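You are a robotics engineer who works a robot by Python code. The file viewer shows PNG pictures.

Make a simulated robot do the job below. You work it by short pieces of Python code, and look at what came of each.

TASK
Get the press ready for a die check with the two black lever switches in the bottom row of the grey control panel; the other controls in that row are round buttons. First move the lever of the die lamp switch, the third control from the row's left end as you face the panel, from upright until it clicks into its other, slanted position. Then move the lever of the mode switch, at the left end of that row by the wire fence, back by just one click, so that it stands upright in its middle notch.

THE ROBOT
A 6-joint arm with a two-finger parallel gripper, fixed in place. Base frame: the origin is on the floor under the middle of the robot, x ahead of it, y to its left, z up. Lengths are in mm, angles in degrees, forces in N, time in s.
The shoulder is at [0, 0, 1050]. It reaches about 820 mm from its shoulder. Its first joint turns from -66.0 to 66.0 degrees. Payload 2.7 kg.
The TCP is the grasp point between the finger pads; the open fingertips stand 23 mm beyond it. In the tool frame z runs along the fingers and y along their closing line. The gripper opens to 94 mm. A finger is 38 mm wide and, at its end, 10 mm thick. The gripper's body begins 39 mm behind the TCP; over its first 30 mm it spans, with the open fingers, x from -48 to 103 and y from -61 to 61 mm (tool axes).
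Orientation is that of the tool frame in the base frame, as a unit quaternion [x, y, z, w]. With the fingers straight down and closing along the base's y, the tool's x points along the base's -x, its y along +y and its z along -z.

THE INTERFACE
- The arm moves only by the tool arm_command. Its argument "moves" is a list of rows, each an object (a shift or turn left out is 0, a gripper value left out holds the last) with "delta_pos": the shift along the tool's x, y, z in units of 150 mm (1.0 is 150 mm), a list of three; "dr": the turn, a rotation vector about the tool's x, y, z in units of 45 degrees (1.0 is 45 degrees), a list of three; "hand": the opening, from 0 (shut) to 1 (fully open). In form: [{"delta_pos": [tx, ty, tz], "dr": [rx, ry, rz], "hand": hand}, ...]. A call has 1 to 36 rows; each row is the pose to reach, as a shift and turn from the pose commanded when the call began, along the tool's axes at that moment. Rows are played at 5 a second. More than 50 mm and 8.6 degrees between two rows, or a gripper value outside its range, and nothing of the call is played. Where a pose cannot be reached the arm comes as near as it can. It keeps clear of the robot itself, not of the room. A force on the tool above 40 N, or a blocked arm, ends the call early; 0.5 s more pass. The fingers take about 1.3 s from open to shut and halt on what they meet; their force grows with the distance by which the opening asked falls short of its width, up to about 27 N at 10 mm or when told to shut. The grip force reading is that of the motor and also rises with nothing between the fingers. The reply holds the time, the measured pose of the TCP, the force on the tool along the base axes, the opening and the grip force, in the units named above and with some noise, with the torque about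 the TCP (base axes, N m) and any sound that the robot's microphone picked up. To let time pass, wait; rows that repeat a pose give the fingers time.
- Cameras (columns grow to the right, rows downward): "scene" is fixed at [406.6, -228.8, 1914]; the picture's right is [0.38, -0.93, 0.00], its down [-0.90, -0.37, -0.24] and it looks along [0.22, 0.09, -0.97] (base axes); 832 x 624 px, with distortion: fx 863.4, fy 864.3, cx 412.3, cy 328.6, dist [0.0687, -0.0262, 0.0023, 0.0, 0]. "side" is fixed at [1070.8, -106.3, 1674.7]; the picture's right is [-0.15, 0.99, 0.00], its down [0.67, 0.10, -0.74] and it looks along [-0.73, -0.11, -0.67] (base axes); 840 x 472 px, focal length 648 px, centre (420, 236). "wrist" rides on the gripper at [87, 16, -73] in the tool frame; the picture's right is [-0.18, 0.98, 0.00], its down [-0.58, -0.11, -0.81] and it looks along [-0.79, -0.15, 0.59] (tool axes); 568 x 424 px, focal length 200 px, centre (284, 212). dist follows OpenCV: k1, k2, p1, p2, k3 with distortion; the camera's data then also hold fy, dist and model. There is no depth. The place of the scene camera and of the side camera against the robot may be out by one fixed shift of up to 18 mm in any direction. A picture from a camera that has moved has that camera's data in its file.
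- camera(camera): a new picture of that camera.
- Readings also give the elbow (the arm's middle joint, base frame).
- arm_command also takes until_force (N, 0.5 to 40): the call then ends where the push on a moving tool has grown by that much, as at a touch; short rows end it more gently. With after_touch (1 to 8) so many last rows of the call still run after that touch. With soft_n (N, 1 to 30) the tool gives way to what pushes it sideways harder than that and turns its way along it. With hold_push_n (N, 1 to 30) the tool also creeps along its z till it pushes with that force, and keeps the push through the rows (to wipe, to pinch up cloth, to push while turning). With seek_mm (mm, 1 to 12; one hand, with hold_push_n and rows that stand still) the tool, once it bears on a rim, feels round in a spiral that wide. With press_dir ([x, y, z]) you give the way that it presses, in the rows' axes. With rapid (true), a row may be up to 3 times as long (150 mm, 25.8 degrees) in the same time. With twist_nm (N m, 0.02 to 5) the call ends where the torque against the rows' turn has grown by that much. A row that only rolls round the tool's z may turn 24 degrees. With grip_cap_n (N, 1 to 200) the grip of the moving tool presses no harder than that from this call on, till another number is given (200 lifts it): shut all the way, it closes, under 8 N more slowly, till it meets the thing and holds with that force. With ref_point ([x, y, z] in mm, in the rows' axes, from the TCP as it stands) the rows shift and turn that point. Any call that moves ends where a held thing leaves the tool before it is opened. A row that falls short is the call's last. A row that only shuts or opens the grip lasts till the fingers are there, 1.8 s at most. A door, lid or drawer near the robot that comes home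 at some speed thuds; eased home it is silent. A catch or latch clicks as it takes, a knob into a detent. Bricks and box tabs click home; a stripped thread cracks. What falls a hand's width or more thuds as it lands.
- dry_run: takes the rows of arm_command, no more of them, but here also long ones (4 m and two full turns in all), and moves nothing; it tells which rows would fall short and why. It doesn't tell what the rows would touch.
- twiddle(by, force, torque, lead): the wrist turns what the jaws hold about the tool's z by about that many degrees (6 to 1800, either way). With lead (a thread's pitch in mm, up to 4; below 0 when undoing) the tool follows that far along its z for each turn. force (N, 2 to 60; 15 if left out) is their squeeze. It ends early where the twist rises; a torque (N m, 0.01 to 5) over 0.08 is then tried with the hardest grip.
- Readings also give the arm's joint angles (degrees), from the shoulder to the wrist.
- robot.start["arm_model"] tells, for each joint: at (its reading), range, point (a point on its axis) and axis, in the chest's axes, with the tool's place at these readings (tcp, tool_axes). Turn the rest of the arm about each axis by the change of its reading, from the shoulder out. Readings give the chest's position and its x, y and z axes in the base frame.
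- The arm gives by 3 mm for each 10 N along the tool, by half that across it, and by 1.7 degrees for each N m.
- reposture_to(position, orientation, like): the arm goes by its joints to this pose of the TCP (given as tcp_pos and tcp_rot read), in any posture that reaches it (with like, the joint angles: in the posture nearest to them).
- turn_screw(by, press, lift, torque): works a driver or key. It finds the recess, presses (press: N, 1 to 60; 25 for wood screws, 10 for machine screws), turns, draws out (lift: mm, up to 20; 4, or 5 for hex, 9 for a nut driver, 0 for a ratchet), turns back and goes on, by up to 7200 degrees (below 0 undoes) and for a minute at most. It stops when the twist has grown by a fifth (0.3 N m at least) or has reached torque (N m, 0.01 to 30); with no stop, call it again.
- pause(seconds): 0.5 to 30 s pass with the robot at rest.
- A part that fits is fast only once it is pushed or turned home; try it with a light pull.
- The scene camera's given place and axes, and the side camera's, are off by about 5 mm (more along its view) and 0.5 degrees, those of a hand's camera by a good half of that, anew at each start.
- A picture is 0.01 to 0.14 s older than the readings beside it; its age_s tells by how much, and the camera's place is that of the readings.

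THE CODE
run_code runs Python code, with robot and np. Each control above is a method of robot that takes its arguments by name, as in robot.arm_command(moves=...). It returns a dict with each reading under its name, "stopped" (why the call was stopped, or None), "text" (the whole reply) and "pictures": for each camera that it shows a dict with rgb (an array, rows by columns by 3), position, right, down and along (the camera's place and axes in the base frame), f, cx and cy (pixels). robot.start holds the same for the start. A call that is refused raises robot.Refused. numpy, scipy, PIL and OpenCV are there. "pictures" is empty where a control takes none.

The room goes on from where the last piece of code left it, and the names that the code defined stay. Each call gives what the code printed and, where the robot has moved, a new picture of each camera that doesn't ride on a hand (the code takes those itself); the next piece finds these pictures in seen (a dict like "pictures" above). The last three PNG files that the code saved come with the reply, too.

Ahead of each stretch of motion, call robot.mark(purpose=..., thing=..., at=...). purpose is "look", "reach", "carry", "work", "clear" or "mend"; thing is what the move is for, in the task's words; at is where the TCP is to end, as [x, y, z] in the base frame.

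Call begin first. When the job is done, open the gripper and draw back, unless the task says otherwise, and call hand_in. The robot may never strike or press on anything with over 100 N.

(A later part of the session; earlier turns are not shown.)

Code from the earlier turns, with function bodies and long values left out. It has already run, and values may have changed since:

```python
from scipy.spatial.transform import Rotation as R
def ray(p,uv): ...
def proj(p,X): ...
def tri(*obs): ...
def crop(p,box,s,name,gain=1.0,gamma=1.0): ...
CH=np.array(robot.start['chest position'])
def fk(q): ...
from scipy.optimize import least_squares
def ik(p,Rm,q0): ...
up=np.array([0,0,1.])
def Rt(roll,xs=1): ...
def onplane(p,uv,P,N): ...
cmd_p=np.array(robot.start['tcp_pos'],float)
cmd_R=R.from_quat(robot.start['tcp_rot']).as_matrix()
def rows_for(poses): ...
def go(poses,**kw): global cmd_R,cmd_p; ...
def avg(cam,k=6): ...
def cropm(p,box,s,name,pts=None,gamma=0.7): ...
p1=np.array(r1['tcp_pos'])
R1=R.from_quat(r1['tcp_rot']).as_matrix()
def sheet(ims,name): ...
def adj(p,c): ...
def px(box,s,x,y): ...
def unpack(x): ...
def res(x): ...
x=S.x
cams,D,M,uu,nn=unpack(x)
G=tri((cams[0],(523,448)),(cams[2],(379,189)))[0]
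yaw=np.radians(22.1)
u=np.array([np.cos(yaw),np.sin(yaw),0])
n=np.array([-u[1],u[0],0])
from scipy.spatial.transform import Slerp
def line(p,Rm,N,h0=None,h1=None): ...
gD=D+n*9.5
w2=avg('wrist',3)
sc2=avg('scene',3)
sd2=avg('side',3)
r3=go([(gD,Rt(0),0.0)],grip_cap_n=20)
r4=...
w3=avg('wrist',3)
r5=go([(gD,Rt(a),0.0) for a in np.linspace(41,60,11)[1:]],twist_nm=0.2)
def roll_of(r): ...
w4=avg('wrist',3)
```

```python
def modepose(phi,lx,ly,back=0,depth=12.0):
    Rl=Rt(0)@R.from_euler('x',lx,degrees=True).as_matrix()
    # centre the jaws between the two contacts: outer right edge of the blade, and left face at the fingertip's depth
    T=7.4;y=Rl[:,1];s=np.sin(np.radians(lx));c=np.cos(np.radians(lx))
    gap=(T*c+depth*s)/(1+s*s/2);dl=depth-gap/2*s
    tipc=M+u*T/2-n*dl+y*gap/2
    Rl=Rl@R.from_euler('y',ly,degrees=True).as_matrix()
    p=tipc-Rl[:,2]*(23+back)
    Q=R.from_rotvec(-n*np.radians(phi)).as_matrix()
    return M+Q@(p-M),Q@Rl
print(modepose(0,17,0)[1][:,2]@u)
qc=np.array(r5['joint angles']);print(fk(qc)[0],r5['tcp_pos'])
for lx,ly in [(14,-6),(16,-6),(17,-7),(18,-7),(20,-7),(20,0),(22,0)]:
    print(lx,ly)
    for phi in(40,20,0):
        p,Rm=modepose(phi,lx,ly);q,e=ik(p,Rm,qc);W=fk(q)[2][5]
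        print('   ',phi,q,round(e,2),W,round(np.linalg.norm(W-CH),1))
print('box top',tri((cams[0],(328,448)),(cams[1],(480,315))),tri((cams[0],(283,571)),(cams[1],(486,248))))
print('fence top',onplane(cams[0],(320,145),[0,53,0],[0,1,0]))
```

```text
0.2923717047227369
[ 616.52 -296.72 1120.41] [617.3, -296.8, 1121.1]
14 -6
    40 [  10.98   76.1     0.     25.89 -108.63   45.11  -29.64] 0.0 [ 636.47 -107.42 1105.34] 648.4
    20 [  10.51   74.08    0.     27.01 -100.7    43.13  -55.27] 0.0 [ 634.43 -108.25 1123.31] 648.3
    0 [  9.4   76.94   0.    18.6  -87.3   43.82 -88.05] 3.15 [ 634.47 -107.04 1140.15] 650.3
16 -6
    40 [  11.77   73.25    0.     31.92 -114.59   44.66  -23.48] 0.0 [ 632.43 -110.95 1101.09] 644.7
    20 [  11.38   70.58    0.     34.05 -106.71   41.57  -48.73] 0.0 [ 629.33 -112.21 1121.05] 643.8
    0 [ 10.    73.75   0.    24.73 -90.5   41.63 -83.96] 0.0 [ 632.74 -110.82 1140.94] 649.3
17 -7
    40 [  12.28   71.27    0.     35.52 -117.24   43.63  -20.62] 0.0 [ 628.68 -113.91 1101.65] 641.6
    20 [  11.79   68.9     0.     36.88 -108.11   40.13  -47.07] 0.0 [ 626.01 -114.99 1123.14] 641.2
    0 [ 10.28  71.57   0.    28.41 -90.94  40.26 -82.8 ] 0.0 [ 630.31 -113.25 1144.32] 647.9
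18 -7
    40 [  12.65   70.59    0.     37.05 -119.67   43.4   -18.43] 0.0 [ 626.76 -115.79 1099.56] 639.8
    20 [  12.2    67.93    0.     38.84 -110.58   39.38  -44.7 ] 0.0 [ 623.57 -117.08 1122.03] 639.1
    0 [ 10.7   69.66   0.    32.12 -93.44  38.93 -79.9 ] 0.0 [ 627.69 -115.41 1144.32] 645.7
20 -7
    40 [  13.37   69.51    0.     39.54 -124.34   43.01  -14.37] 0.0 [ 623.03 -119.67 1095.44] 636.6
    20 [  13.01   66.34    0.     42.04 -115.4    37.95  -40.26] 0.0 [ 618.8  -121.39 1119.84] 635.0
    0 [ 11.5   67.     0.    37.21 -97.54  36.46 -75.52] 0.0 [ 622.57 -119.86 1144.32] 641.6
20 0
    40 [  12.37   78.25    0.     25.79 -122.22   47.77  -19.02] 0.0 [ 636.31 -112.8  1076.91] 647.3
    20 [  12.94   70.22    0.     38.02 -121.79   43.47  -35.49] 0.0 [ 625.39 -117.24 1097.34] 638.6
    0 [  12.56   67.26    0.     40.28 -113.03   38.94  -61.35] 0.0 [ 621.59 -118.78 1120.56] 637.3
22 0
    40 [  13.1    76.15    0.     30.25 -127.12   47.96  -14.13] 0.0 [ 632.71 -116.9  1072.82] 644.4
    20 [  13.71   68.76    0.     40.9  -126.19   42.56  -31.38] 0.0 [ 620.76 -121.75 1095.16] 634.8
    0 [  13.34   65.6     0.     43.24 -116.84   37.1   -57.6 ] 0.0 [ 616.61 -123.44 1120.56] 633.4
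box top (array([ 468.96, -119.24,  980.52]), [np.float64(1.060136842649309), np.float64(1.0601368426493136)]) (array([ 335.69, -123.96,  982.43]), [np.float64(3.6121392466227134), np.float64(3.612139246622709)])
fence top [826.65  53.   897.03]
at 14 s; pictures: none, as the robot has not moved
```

```python
LX,LY=19,-6
test=[(gD+n*32,Rt(60)),modepose(40,LX,LY,32),modepose(40,LX,LY)]+[modepose(a,LX,LY) for a in(30,20,10,0,-3)]+[modepose(0,LX,LY,70)]
print(robot.dry_run(moves=rows_for(test))['text'])
robot.mark(purpose='clear',thing='lever of the die lamp switch',at=(gD+n*32).tolist())
r6=go([(gD,Rt(60),0.25)]+[(gD+n*d,Rt(60),0.25) for d in(5,14,24,32)])
w5=avg('wrist',3);sc5=avg('scene',3)
def blade(C,ph,L=31,T=7.1):
    ph=np.radians(ph)
    return np.array([C+a*L/2*(np.cos(ph)*up-np.sin(ph)*u)+b*T/2*(-np.cos(ph)*u-np.sin(ph)*up) for a in(1,-1) for b in(1,-1)])
cropm(adj(w5,x[12:18]),(170,40,400,240),5,'a.png',blade(D,60))
```

```text
every row is in reach
time_s: 15.8
tcp_pos: [603.9, -266.1, 1120.2]
tcp_rot: [0.311, -0.636, 0.705, 0.049]
wrist_force: [-0.1, 0.3, -0.3]
moment: [0.03, -0.02, -0.03]
grip_width: 23.2
finger_force: 0.0
joint angles: [13.2, 45.7, 0.0, 81.0, -112.9, 62.5, 12.4]
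elbow: [243.6, -57.3, 1251.1]
joints allow a turn about the tool's z of: [160.0, -180.0]
chest position: [-0.5, 0.3, 1049.8]
chest axes: [[1.0, 0.0, 0.0], [0.0, 1.0, 0.0], [0.0, 0.0, 1.0]]
err [-1.   -0.86 -0.36] [ 0.08  0.07 -0.02]
at 16 s; pictures: scene, side, a.png
```

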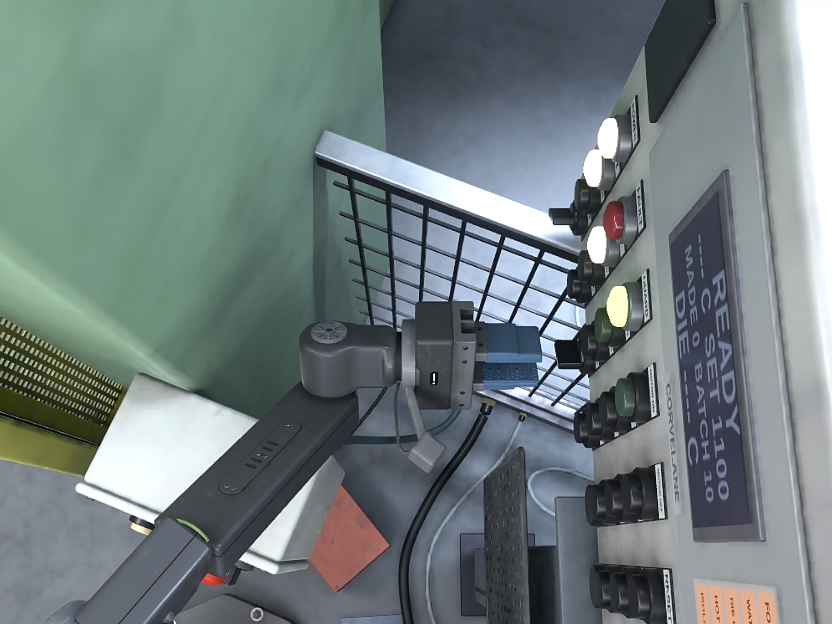

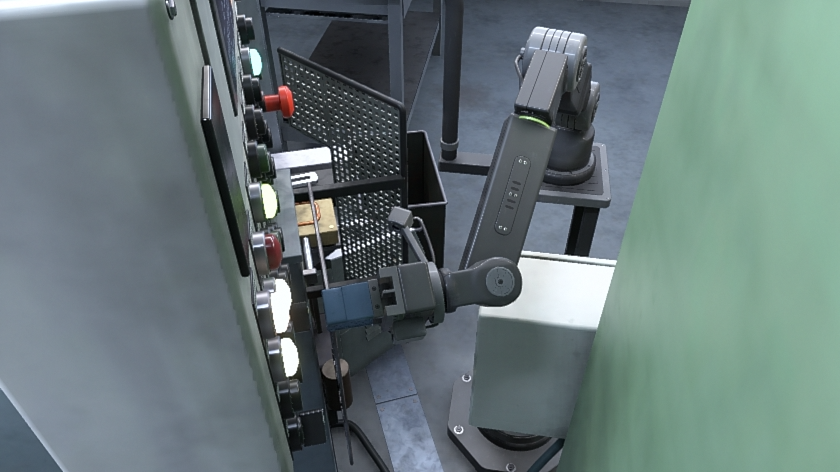

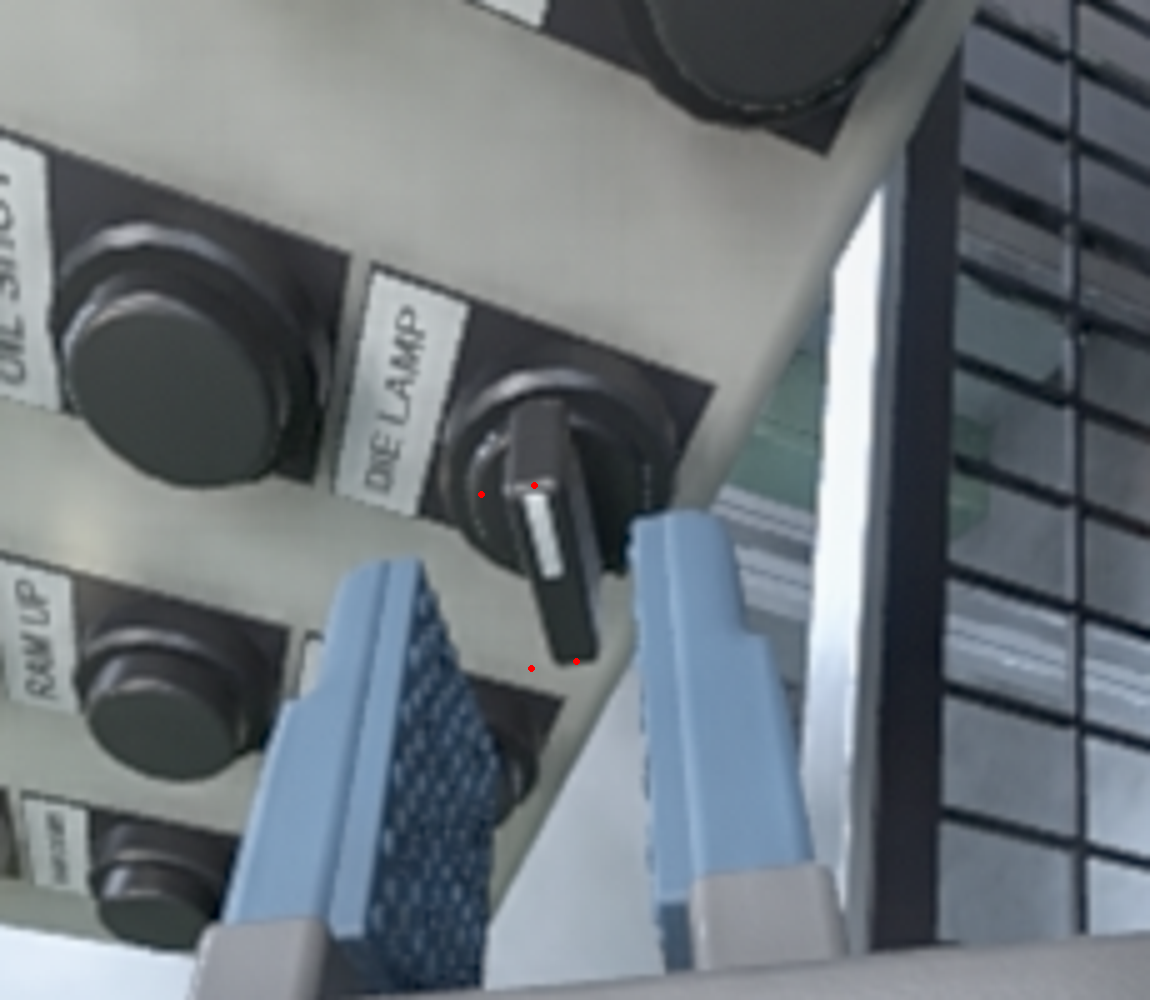

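```python
pm,Rm_=modepose(40,LX,LY,30,11)
ps=line(pm,Rm_,12,0.25,0.25)
tips=np.array([[a,b,23] for a in(-19,19) for b in(-22,22)])
bod=np.array([[a,b,c] for a in np.linspace(-48,103,8) for b in np.linspace(-61,61,7) for c in(-39,-70,-100)])
for p,Rm,_ in ps[::2]+[modepose(a,LX,LY,0,11)+(0,) for a in(40,20,0)]:
    B=p+bod@Rm.T-G;dist=np.sqrt(np.maximum(B@u,0)**2+(B@n)**2+np.maximum(B[:,2],0)**2).min()
    print(((p+tips@Rm.T-D)@n).min().round(1),'body n',((p+bod@Rm.T-D)@n).min().round(1),'guard',dist.round())
robot.mark(purpose='reach',thing='lever of the mode switch',at=pm.tolist())
r7=go(ps)
w7,sc7,sd7=avg('wrist'),avg('scene'),avg('side')
cropm(adj(w7,x[12:18]),(170,40,400,240),5,'a.png',blade(M,40))
p7=np.array(r7['tcp_pos']);R7=R.from_quat(r7['tcp_rot']).as_matrix();g7=r7['grip_width']/2
F7=p7+np.array([[a,b,23] for a in(-19,19) for b in(-g7,g7)])@R7.T
sheet([cropm(adj(sc7,x[:6]),(500,175,600,275),8,None,np.vstack([F7,blade(M,40)]),gamma=.6),cropm(adj(sd7,x[6:12]),(285,365,385,465),8,None,np.vstack([F7,blade(M,40)]),gamma=.6)],'b.png')
```

```text
18.0 body n 79.0 guard 68.0
16.2 body n 73.5 guard 71.0
13.8 body n 65.9 guard 78.0
11.4 body n 57.9 guard 92.0
9.4 body n 51.0 guard 110.0
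8.2 body n 46.4 guard 124.0
-20.4 body n 16.9 guard 127.0
-20.4 body n 16.9 guard 143.0
-20.4 body n 16.9 guard 136.0
time_s: 18.5
tcp_pos: [716.7, -222.5, 1111.8]
tcp_rot: [0.479, -0.453, 0.748, 0.075]
wrist_force: [-0.1, -0.7, -0.7]
moment: [-0.01, 0.01, -0.03]
grip_width: 23.2
finger_force: 0.0
joint angles: [11.5, 62.4, 0.0, 54.2, -127.4, 50.0, -7.9]
elbow: [289.5, -57.3, 1170.9]
joints allow a turn about the tool's z of: [180.0, -160.0]
chest position: [-0.5, 0.3, 1049.8]
chest axes: [[1.0, 0.0, 0.0], [0.0, 1.0, 0.0], [0.0, 0.0, 1.0]]
err [-1.4 -0.  -1.3] [-0.18 -0.    0.22]
at 19 s; pictures: scene, side, a.png, b.png
```

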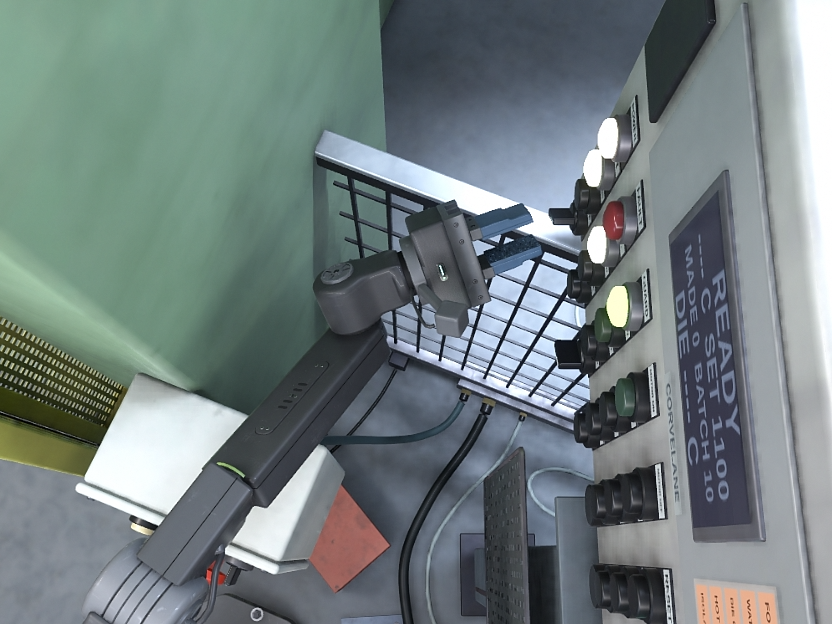

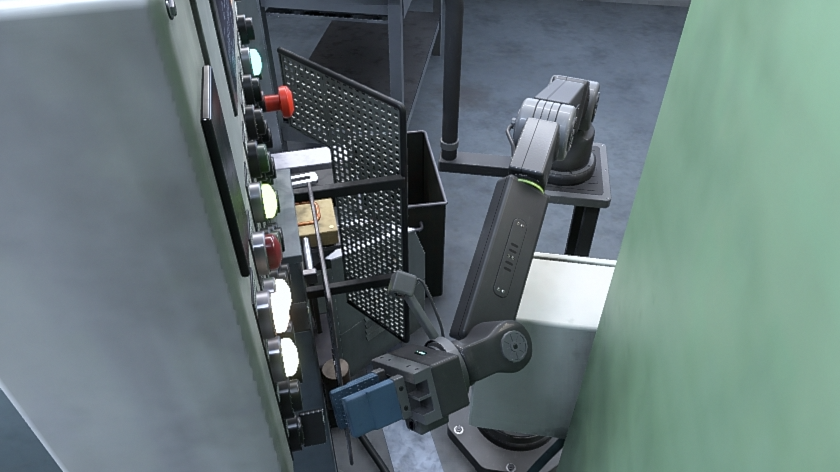

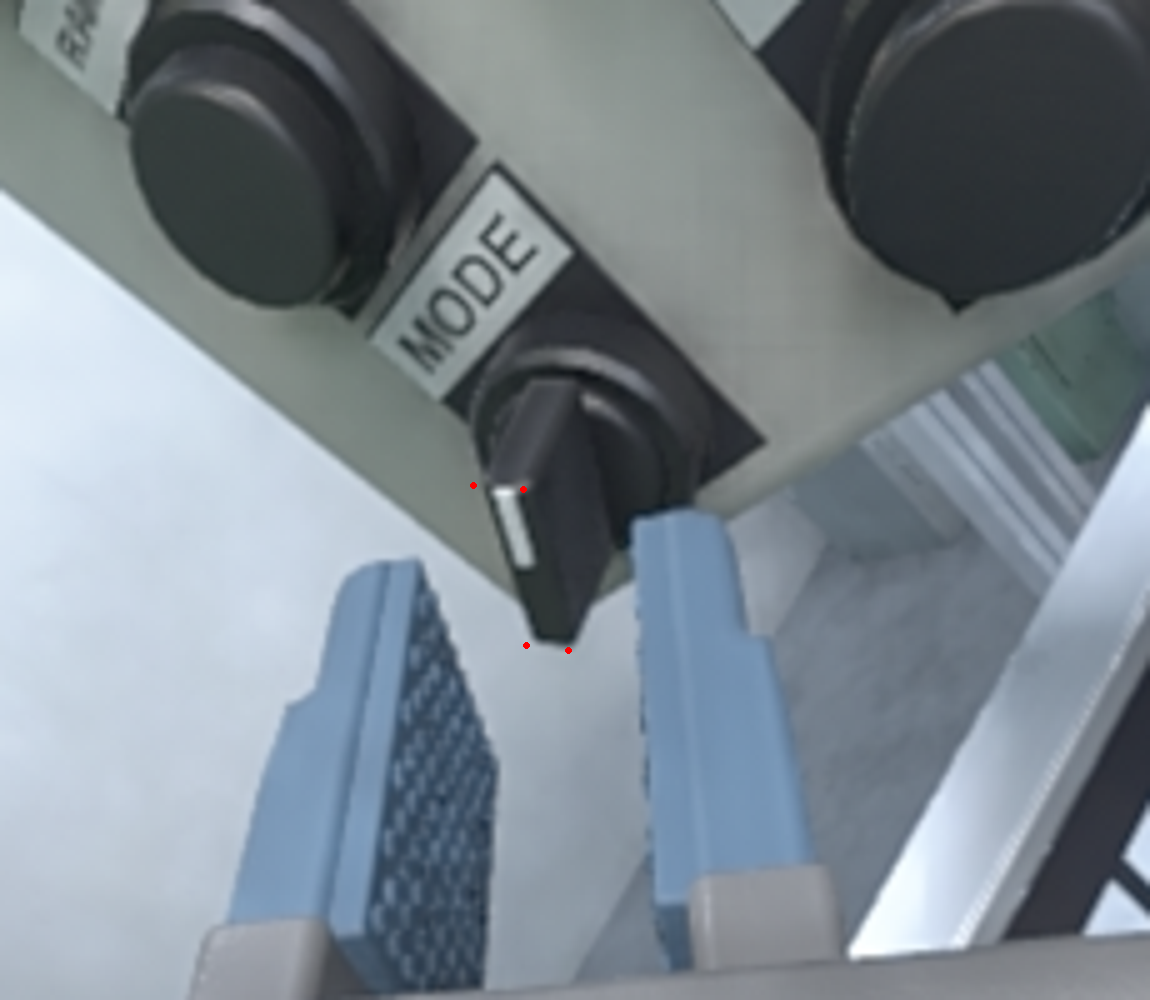

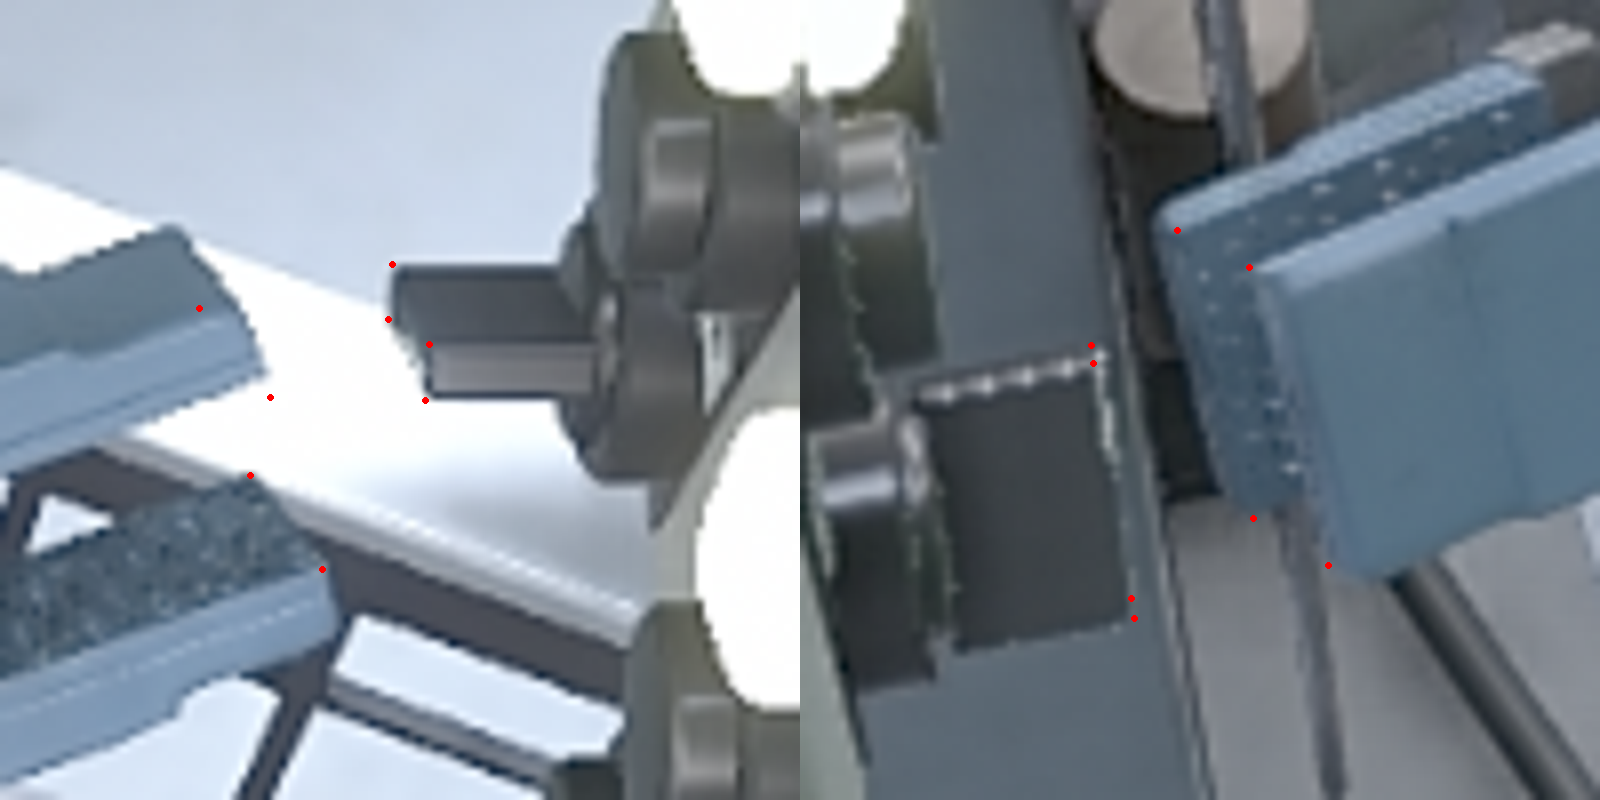

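```python
pg,Rg=modepose(40,LX,LY,0,12)
robot.mark(purpose='reach',thing='lever of the mode switch',at=pg.tolist())
r8=go(line(pg,Rg,6,0.25,0.21),until_force=10)
if r8['stopped'] is None:
    r9=go([(pg,Rg,0.0)],grip_cap_n=15)
w8,sc8,sd8=avg('wrist',3),avg('scene',3),avg('side',3)
cropm(adj(w8,x[12:18]),(170,40,400,240),5,'a.png',blade(M,40))
sheet([cropm(sc8,(500,175,600,275),8,None,gamma=.6),cropm(sd8,(275,370,375,470),8,None,gamma=.6)],'b.png')
```

```text
time_s: 20.3
tcp_pos: [729.5, -236.6, 1115.6]
tcp_rot: [0.477, -0.454, 0.749, 0.075]
wrist_force: [-0.6, 1.7, 1.1]
moment: [-0.03, -0.02, -0.01]
grip_width: 20.7
finger_force: 0.6
joint angles: [12.5, 67.0, 0.0, 45.0, -125.2, 46.7, -11.9]
elbow: [297.0, -67.4, 1149.7]
joints allow a turn about the tool's z of: [180.0, -160.0]
chest position: [-0.5, 0.3, 1049.8]
chest axes: [[1.0, 0.0, 0.0], [0.0, 1.0, 0.0], [0.0, 0.0, 1.0]]
stopped in row 6: the force on the tool changed by as much as was asked; the commanded pose now lies on the row's line, as far along as the tool got
err [-8.24  9.45 -1.25] [-0.17 -0.24  0.07]
at 20 s; pictures: scene, side, a.png, b.png
```

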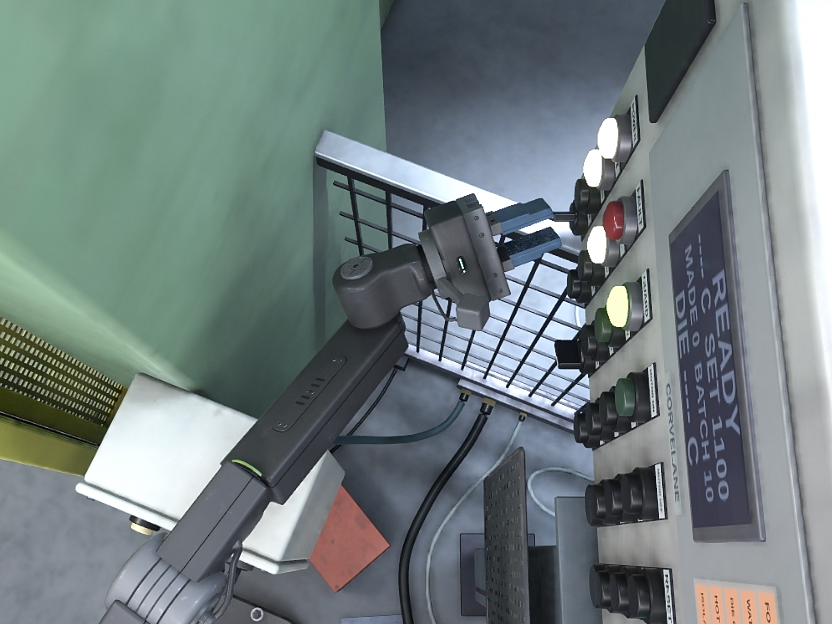

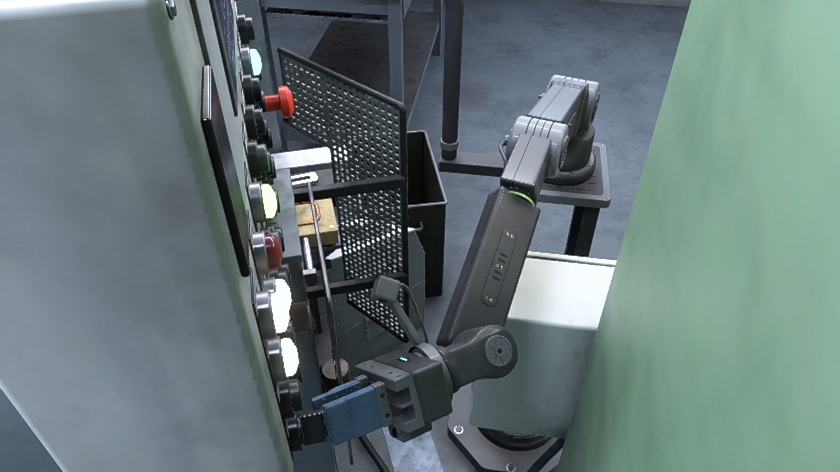

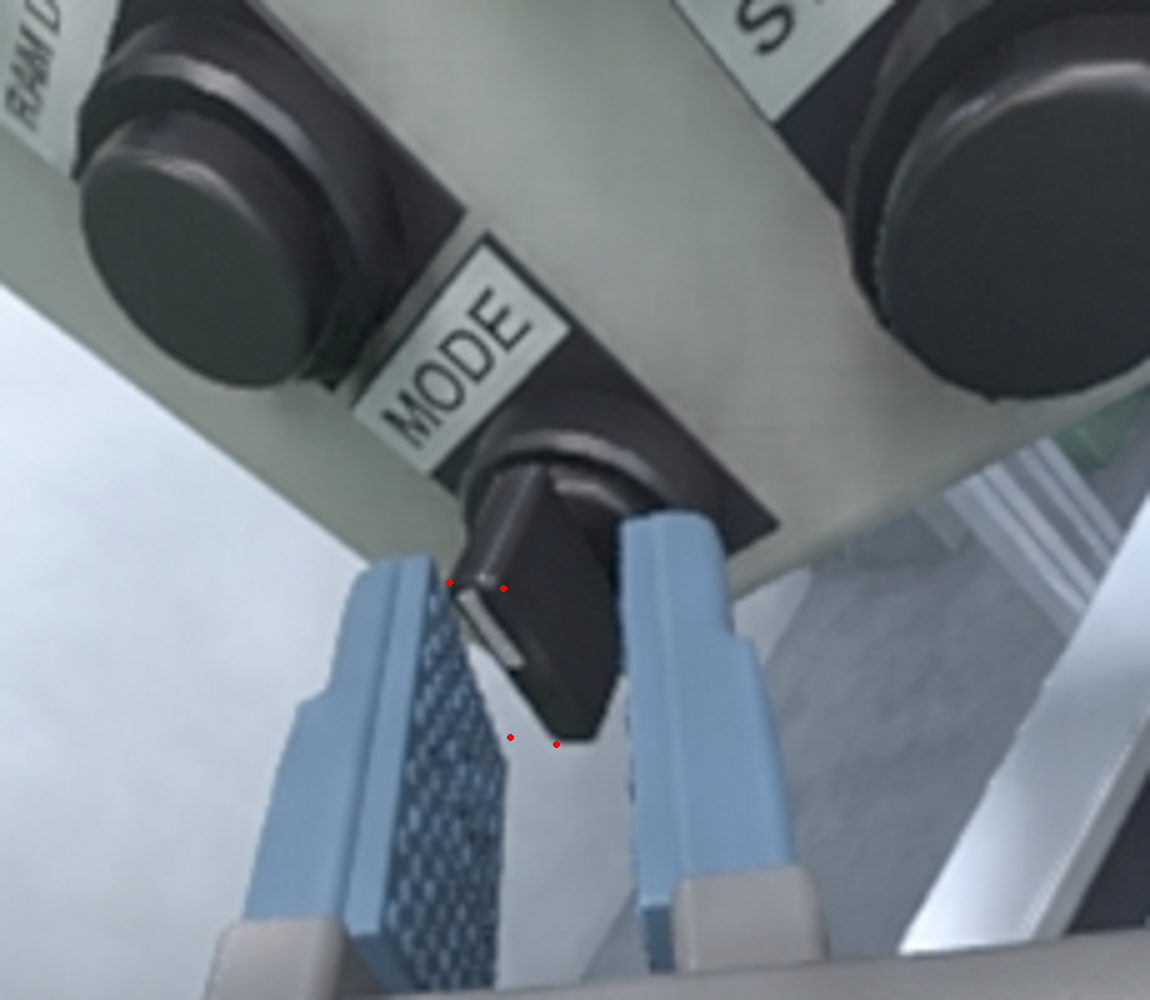

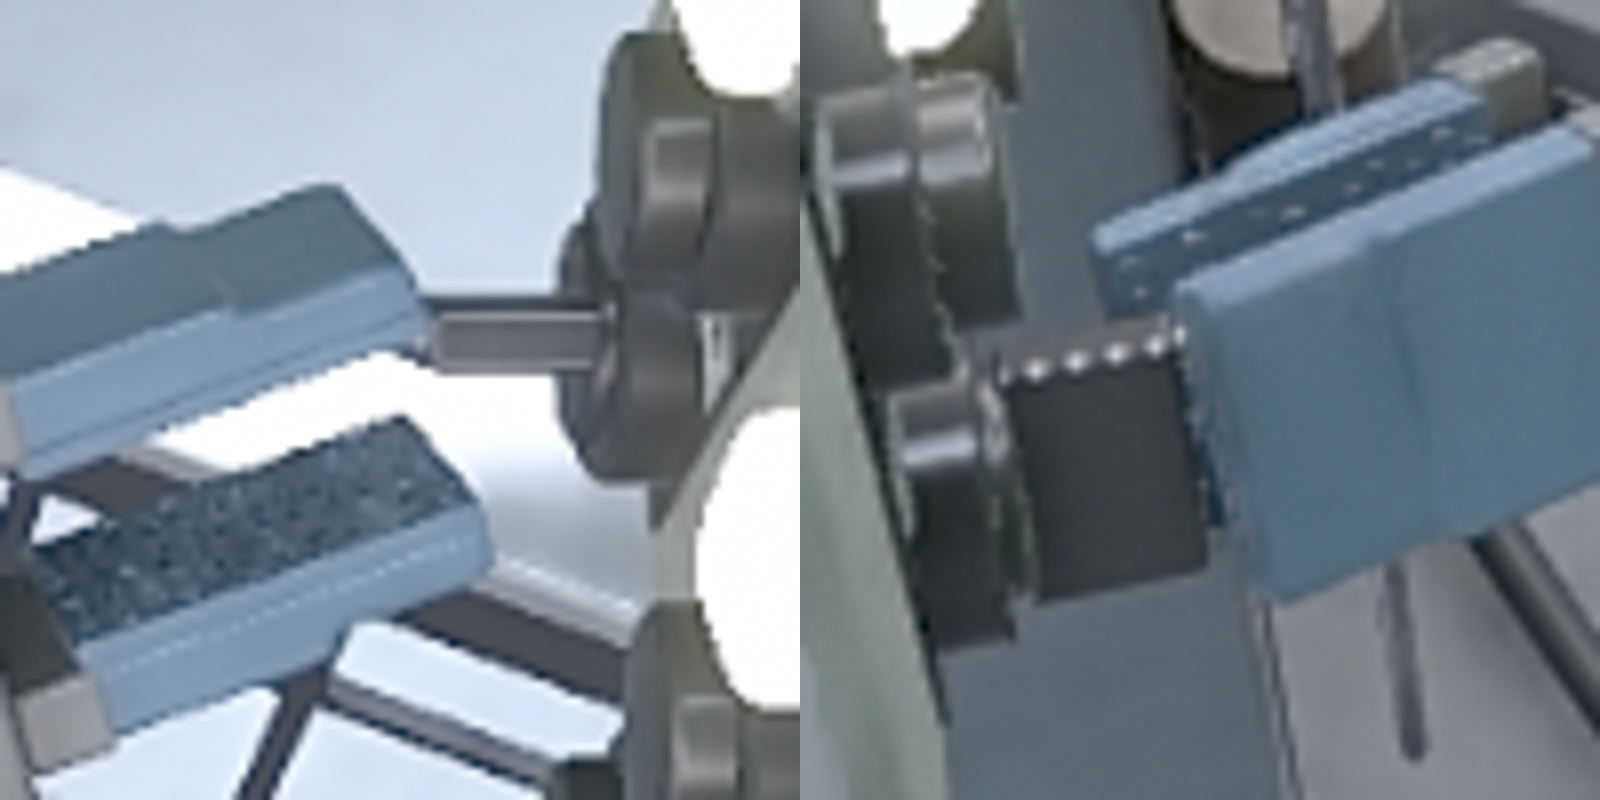

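```python
def wcam(r,img):
    p=np.array(r['tcp_pos']);Rm=R.from_quat(r['tcp_rot']).as_matrix();c=dict(cams[2]);A=Rm@R1.T
    c['position']=p+A@(cams[2]['position']-p1)
    for k in('right','down','along'): c[k]=A@cams[2][k]
    c['rgb']=img['rgb'];return c
def plate(C): return np.array([C-n*32.3-u*18.75-up*19.1,C-n*32.3+u*18.75+up*18.7,C-n*32.3-u*18.75+up*18.7])
def fitlever(c,bl,pl,C0,ph0,box=(170,40),s=5):
    obs=np.array([px(box,s,*a) for a in bl+pl])
    f=lambda v:np.r_[(proj(c,np.vstack([blade(v[:3],v[3]),plate(v[:3])]))-obs).ravel(),(v[:3]-C0)@n/1.0]
    S=least_squares(f,np.r_[C0,ph0]);d=S.x[:3]-C0
    print('du,dn,dz',round(d@u,1),round(d@n,1),round(d[2],1),'angle',S.x[3].round(1),'rms',np.sqrt(np.mean(S.fun**2)).round(2));return S.x
fitlever(wcam(r6,w5),[(505,487),(556,480),(597,658),(555,665)],[(718,385),(420,517),(472,300)],D,60)
fitlever(wcam(r7,w7),[(486,481),(532,485),(574,646),(536,640)],[(768,440),(440,403),(580,247)],M,40)
fitlever(wcam(r8,w8),[(447,588),(497,580),(598,738),(556,744)],[(782,524),(428,478),(574,326)],M,25)
```

```text
du,dn,dz 1.2 -0.8 -0.8 angle 59.0 rms 3.87
du,dn,dz -0.9 -0.5 -1.5 angle 39.0 rms 3.54
du,dn,dz 0.5 -0.2 -0.7 angle 23.0 rms 3.61
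at 20 s; pictures: none, as the robot has not moved
```

```python
a6=fitlever(wcam(r6,w5),[(556,480),(505,487),(597,658),(555,665)],[(718,385),(420,517),(472,300)],D,60)
a7=fitlever(wcam(r7,w7),[(532,485),(486,481),(574,646),(536,640)],[(768,440),(440,403),(580,247)],M,40)
a8=fitlever(wcam(r8,w8),[(497,580),(447,588),(598,738),(556,744)],[(782,524),(428,478),(574,326)],M,25)
M2=(a7[:3]+a8[:3])/2;print(M2)
def modepose(phi,back=0,depth=13.0,lx=19,ly=-6):
    Rl=Rt(0)@R.from_euler('x',lx,degrees=True).as_matrix()
    # left pad bears on the blade's outer left edge, right fingertip on its right face at 'depth'
    T=7.6;y=Rl[:,1];s=np.sin(np.radians(lx));c=np.cos(np.radians(lx))
    gap=T*c+depth*s
    tipc=M2-u*T/2-n*depth-y*gap/2
    Rl=Rl@R.from_euler('y',ly,degrees=True).as_matrix()
    p=tipc-Rl[:,2]*(23+back)
    Q=R.from_rotvec(-n*np.radians(phi)).as_matrix()
    return M2+Q@(p-M2),Q@Rl
def intool(pose,ph):
    b=blade(M2,ph,T=7.6);return (np.vstack([b,b-n*13])-pose[0])@pose[1]
print('now');print(intool((cmd_p,cmd_R),23))
print('grasp');print(intool(modepose(23),23))
print('pre',cmd_R.T@(modepose(25,15)[0]-cmd_p))
for ph in(0,23,40): print(ph,intool(modepose(25,15),ph)[:,1:].T)
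```

```text
du,dn,dz 0.7 -0.1 -0.6 angle 59.6 rms 0.38
du,dn,dz -1.6 0.1 -1.3 angle 40.5 rms 0.52
du,dn,dz -0.3 0.5 -0.4 angle 25.5 rms 0.68
[ 747.95 -251.94 1119.74]
now
[[ 14.19  -4.61  22.68]
 [ 12.21 -11.47  25.29]
 [-15.58   4.    22.72]
 [-17.57  -2.86  25.32]
 [ 15.45  -0.33  34.89]
 [ 13.47  -7.19  37.5 ]
 [-14.33   8.28  34.93]
 [-16.31   1.42  37.53]]
grasp
[[ 14.13   1.48   9.16]
 [ 14.39  -5.71  11.62]
 [-16.7    1.48  12.4 ]
 [-16.44  -5.71  14.86]
 [ 15.42   5.71  21.38]
 [ 15.67  -1.48  23.84]
 [-15.42   5.71  24.62]
 [-15.16  -1.48  27.08]]
pre [ 2.23 -3.04 -2.82]
0 [[ -5.05 -11.57   7.33   0.82  -0.82  -7.33  11.57   5.05]
 [ 26.38  28.94  25.07  27.64  38.6   41.17  37.29  39.86]]
23 [[ 0.96 -6.22  1.99 -5.2   5.2  -1.99  6.22 -0.96]
 [24.32 26.81 27.21 29.69 36.54 39.03 39.43 41.92]]
40 [[ 5.15 -1.79 -2.44 -9.38  9.38  2.44  1.79 -5.15]
 [23.06 25.23 28.78 30.96 35.28 37.45 41.01 43.18]]
at 20 s; pictures: none, as the robot has not moved
```

```python
pp,Rp=modepose(25,15)
robot.mark(purpose='mend',thing='lever of the mode switch',at=pp.tolist())
ps=line(pp,Rp,4,0.30,0.30)
ps=[(cmd_p+(pp-cmd_p)*f,Rm,h) for f,(p,Rm,h) in zip((.6,1,1,1),ps)]
r10=go(ps)
w10,sc10,sd10=avg('wrist',3),avg('scene',3),avg('side',3)
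cropm(wcam(r10,w10),(170,40,400,240),5,'a.png',blade(M2,25))
sheet([cropm(sc10,(500,175,600,275),8,None,gamma=.6),cropm(sd10,(275,370,375,470),8,None,gamma=.6)],'b.png')
```

```text
time_s: 21.5
tcp_pos: [729.5, -234.8, 1118.3]
tcp_rot: [0.563, -0.405, 0.704, 0.154]
wrist_force: [-0.8, -0.1, -0.5]
moment: [0.03, 0.0, 0.0]
grip_width: 28.4
finger_force: 0.1
joint angles: [12.0, 63.8, 0.0, 48.1, -119.8, 42.7, -30.3]
elbow: [292.1, -61.2, 1168.6]
joints allow a turn about the tool's z of: [200.0, -140.0]
chest position: [-0.5, 0.3, 1049.8]
chest axes: [[1.0, 0.0, 0.0], [0.0, 1.0, 0.0], [0.0, 0.0, 1.0]]
err [ 1.35 -1.36 -0.52] [0.04 0.28 0.07]
at 22 s; pictures: scene, side, a.png, b.png
```

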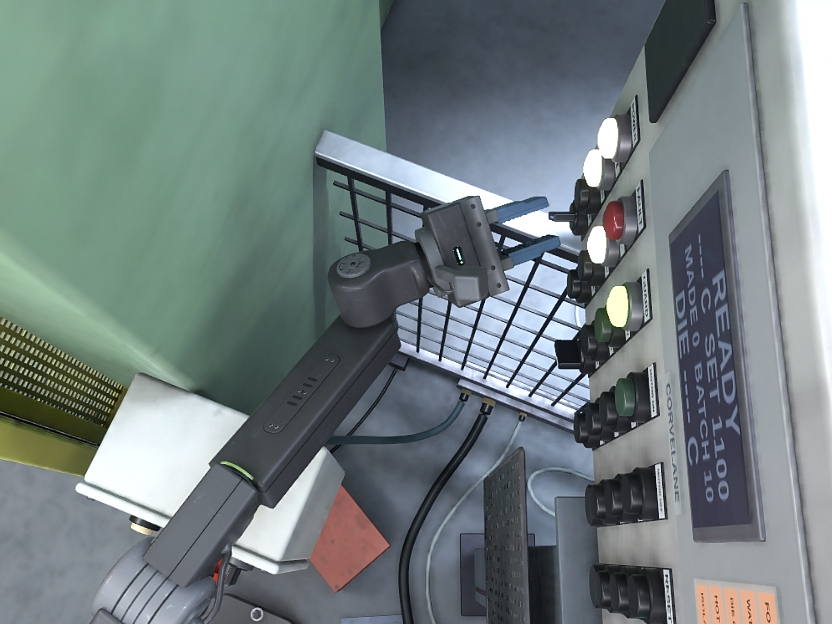

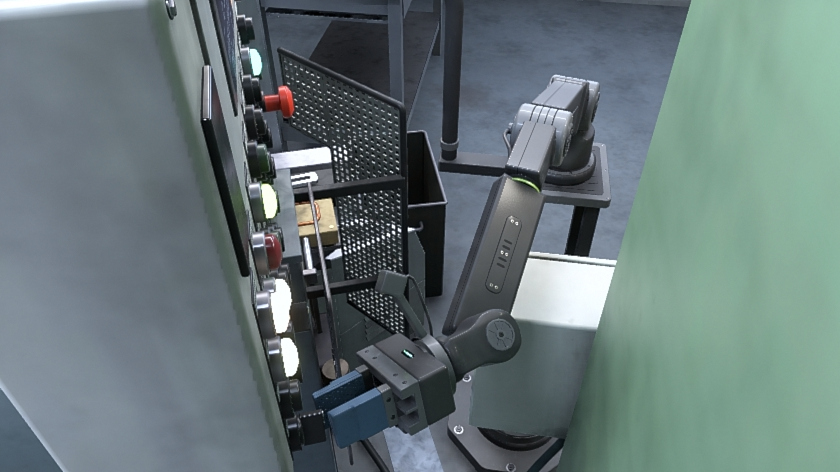

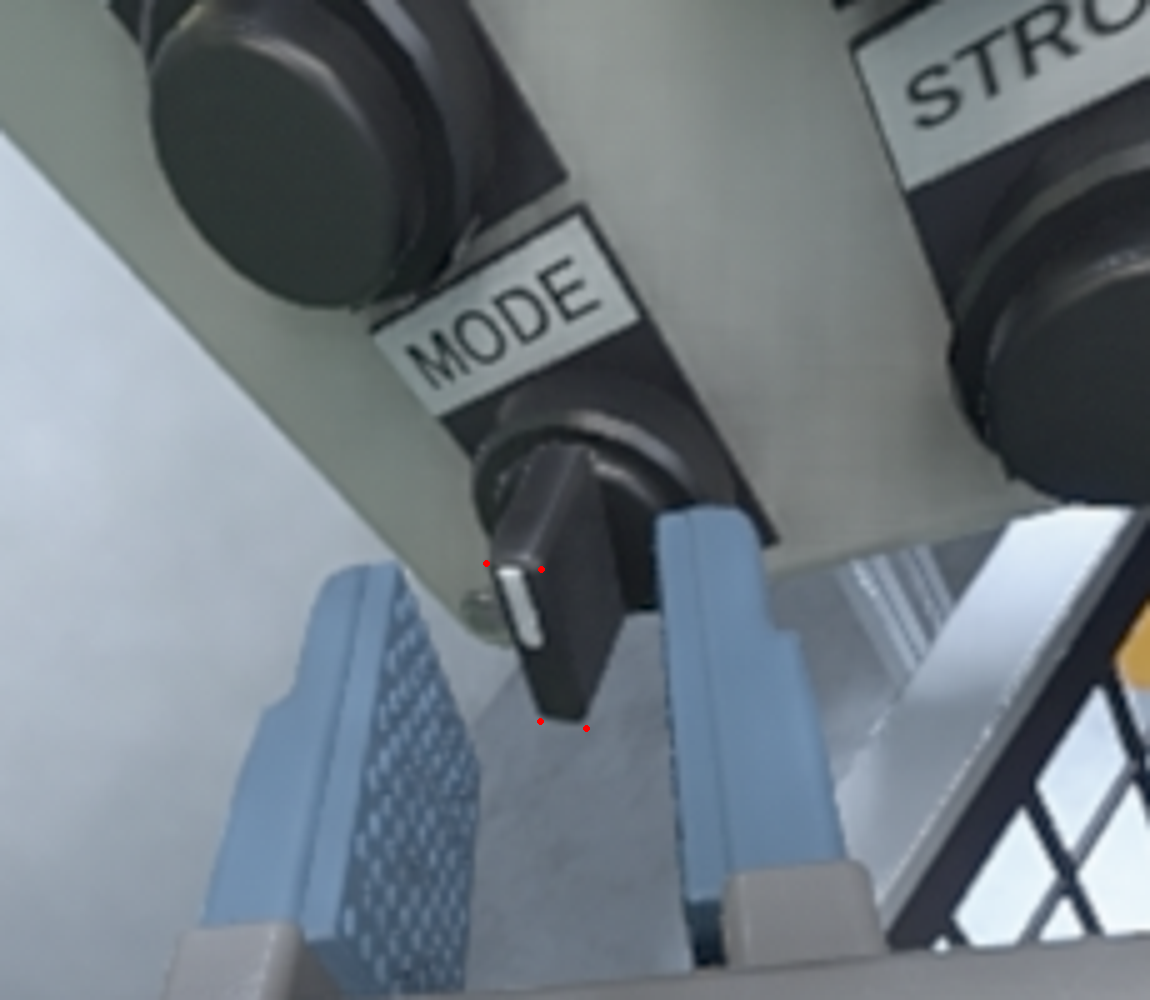

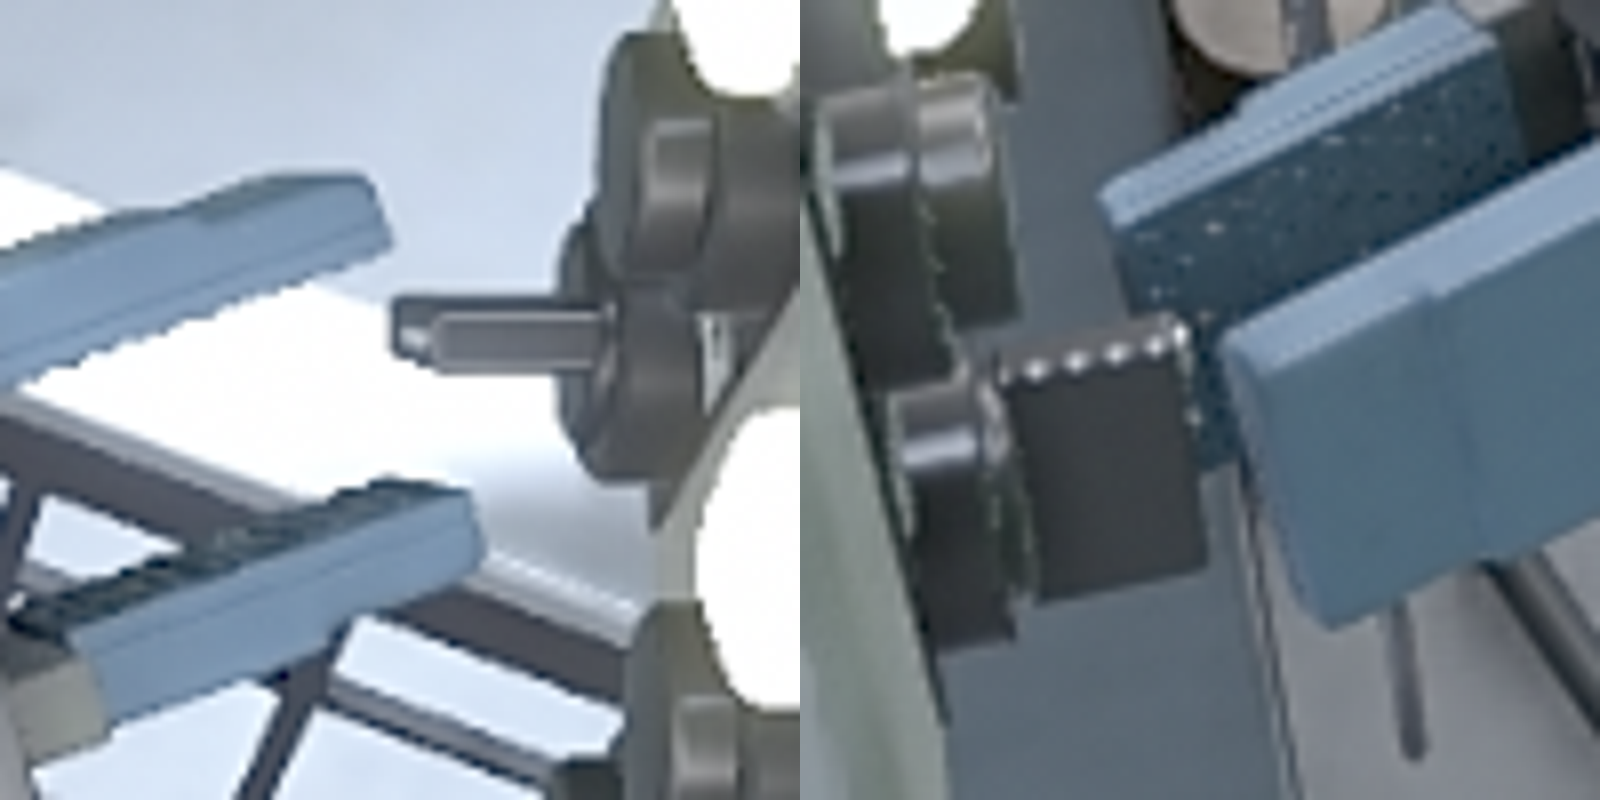

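```python
cmd_p=cmd_p+0.6*(np.array(r10['tcp_pos'])-cmd_p)
pg,Rg=modepose(25)
robot.mark(purpose='reach',thing='lever of the mode switch',at=pg.tolist())
r11=go(line(pg,Rg,4,0.30,0.24),until_force=8)
if r11['stopped'] is None:
    r11=go([(pg,Rg,0.0)],grip_cap_n=15)
w11,sc11,sd11=avg('wrist',3),avg('scene',3),avg('side',3)
cropm(wcam(r11,w11),(170,40,400,240),5,'a.png',blade(M2,25))
sheet([cropm(sc11,(500,175,600,275),8,None,gamma=.6),cropm(sd11,(275,370,375,470),8,None,gamma=.6)],'b.png')
```

```text
time_s: 22.7
tcp_pos: [737.6, -244.9, 1120.5]
tcp_rot: [0.562, -0.405, 0.704, 0.155]
wrist_force: [0.8, 0.3, -0.1]
moment: [0.03, 0.02, -0.04]
grip_width: 22.4
finger_force: 0.0
joint angles: [12.6, 67.9, 0.0, 40.2, -116.5, 40.4, -34.9]
elbow: [300.0, -65.3, 1142.7]
joints allow a turn about the tool's z of: [200.0, -130.0]
chest position: [-0.5, 0.3, 1049.8]
chest axes: [[1.0, 0.0, 0.0], [0.0, 1.0, 0.0], [0.0, 0.0, 1.0]]
err [-0.55 -0.3   1.05] [-0.04  0.25 -0.05]
time_s: 24.1
tcp_pos: [738.3, -244.4, 1119.2]
tcp_rot: [0.563, -0.406, 0.703, 0.154]
wrist_force: [6.2, -0.5, -0.3]
mean force: [2.65, -0.13, 0.4]
moment: [-0.01, 0.0, -0.11]
grip_width: 13.2
finger_force: 16.4
joint angles: [12.6, 68.2, 0.0, 39.5, -116.0, 40.3, -35.5]
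elbow: [296.7, -67.6, 1142.8]
joints allow a turn about the tool's z of: [200.0, -130.0]
chest position: [-0.4, 0.3, 1049.8]
chest axes: [[1.0, 0.0, -0.0001], [0.0, 1.0, 0.0], [0.0001, 0.0, 1.0]]
err [ 0.15  0.2  -0.25] [ 0.17  0.33 -0.01]
at 24 s; pictures: scene, side, a.png, b.png
```

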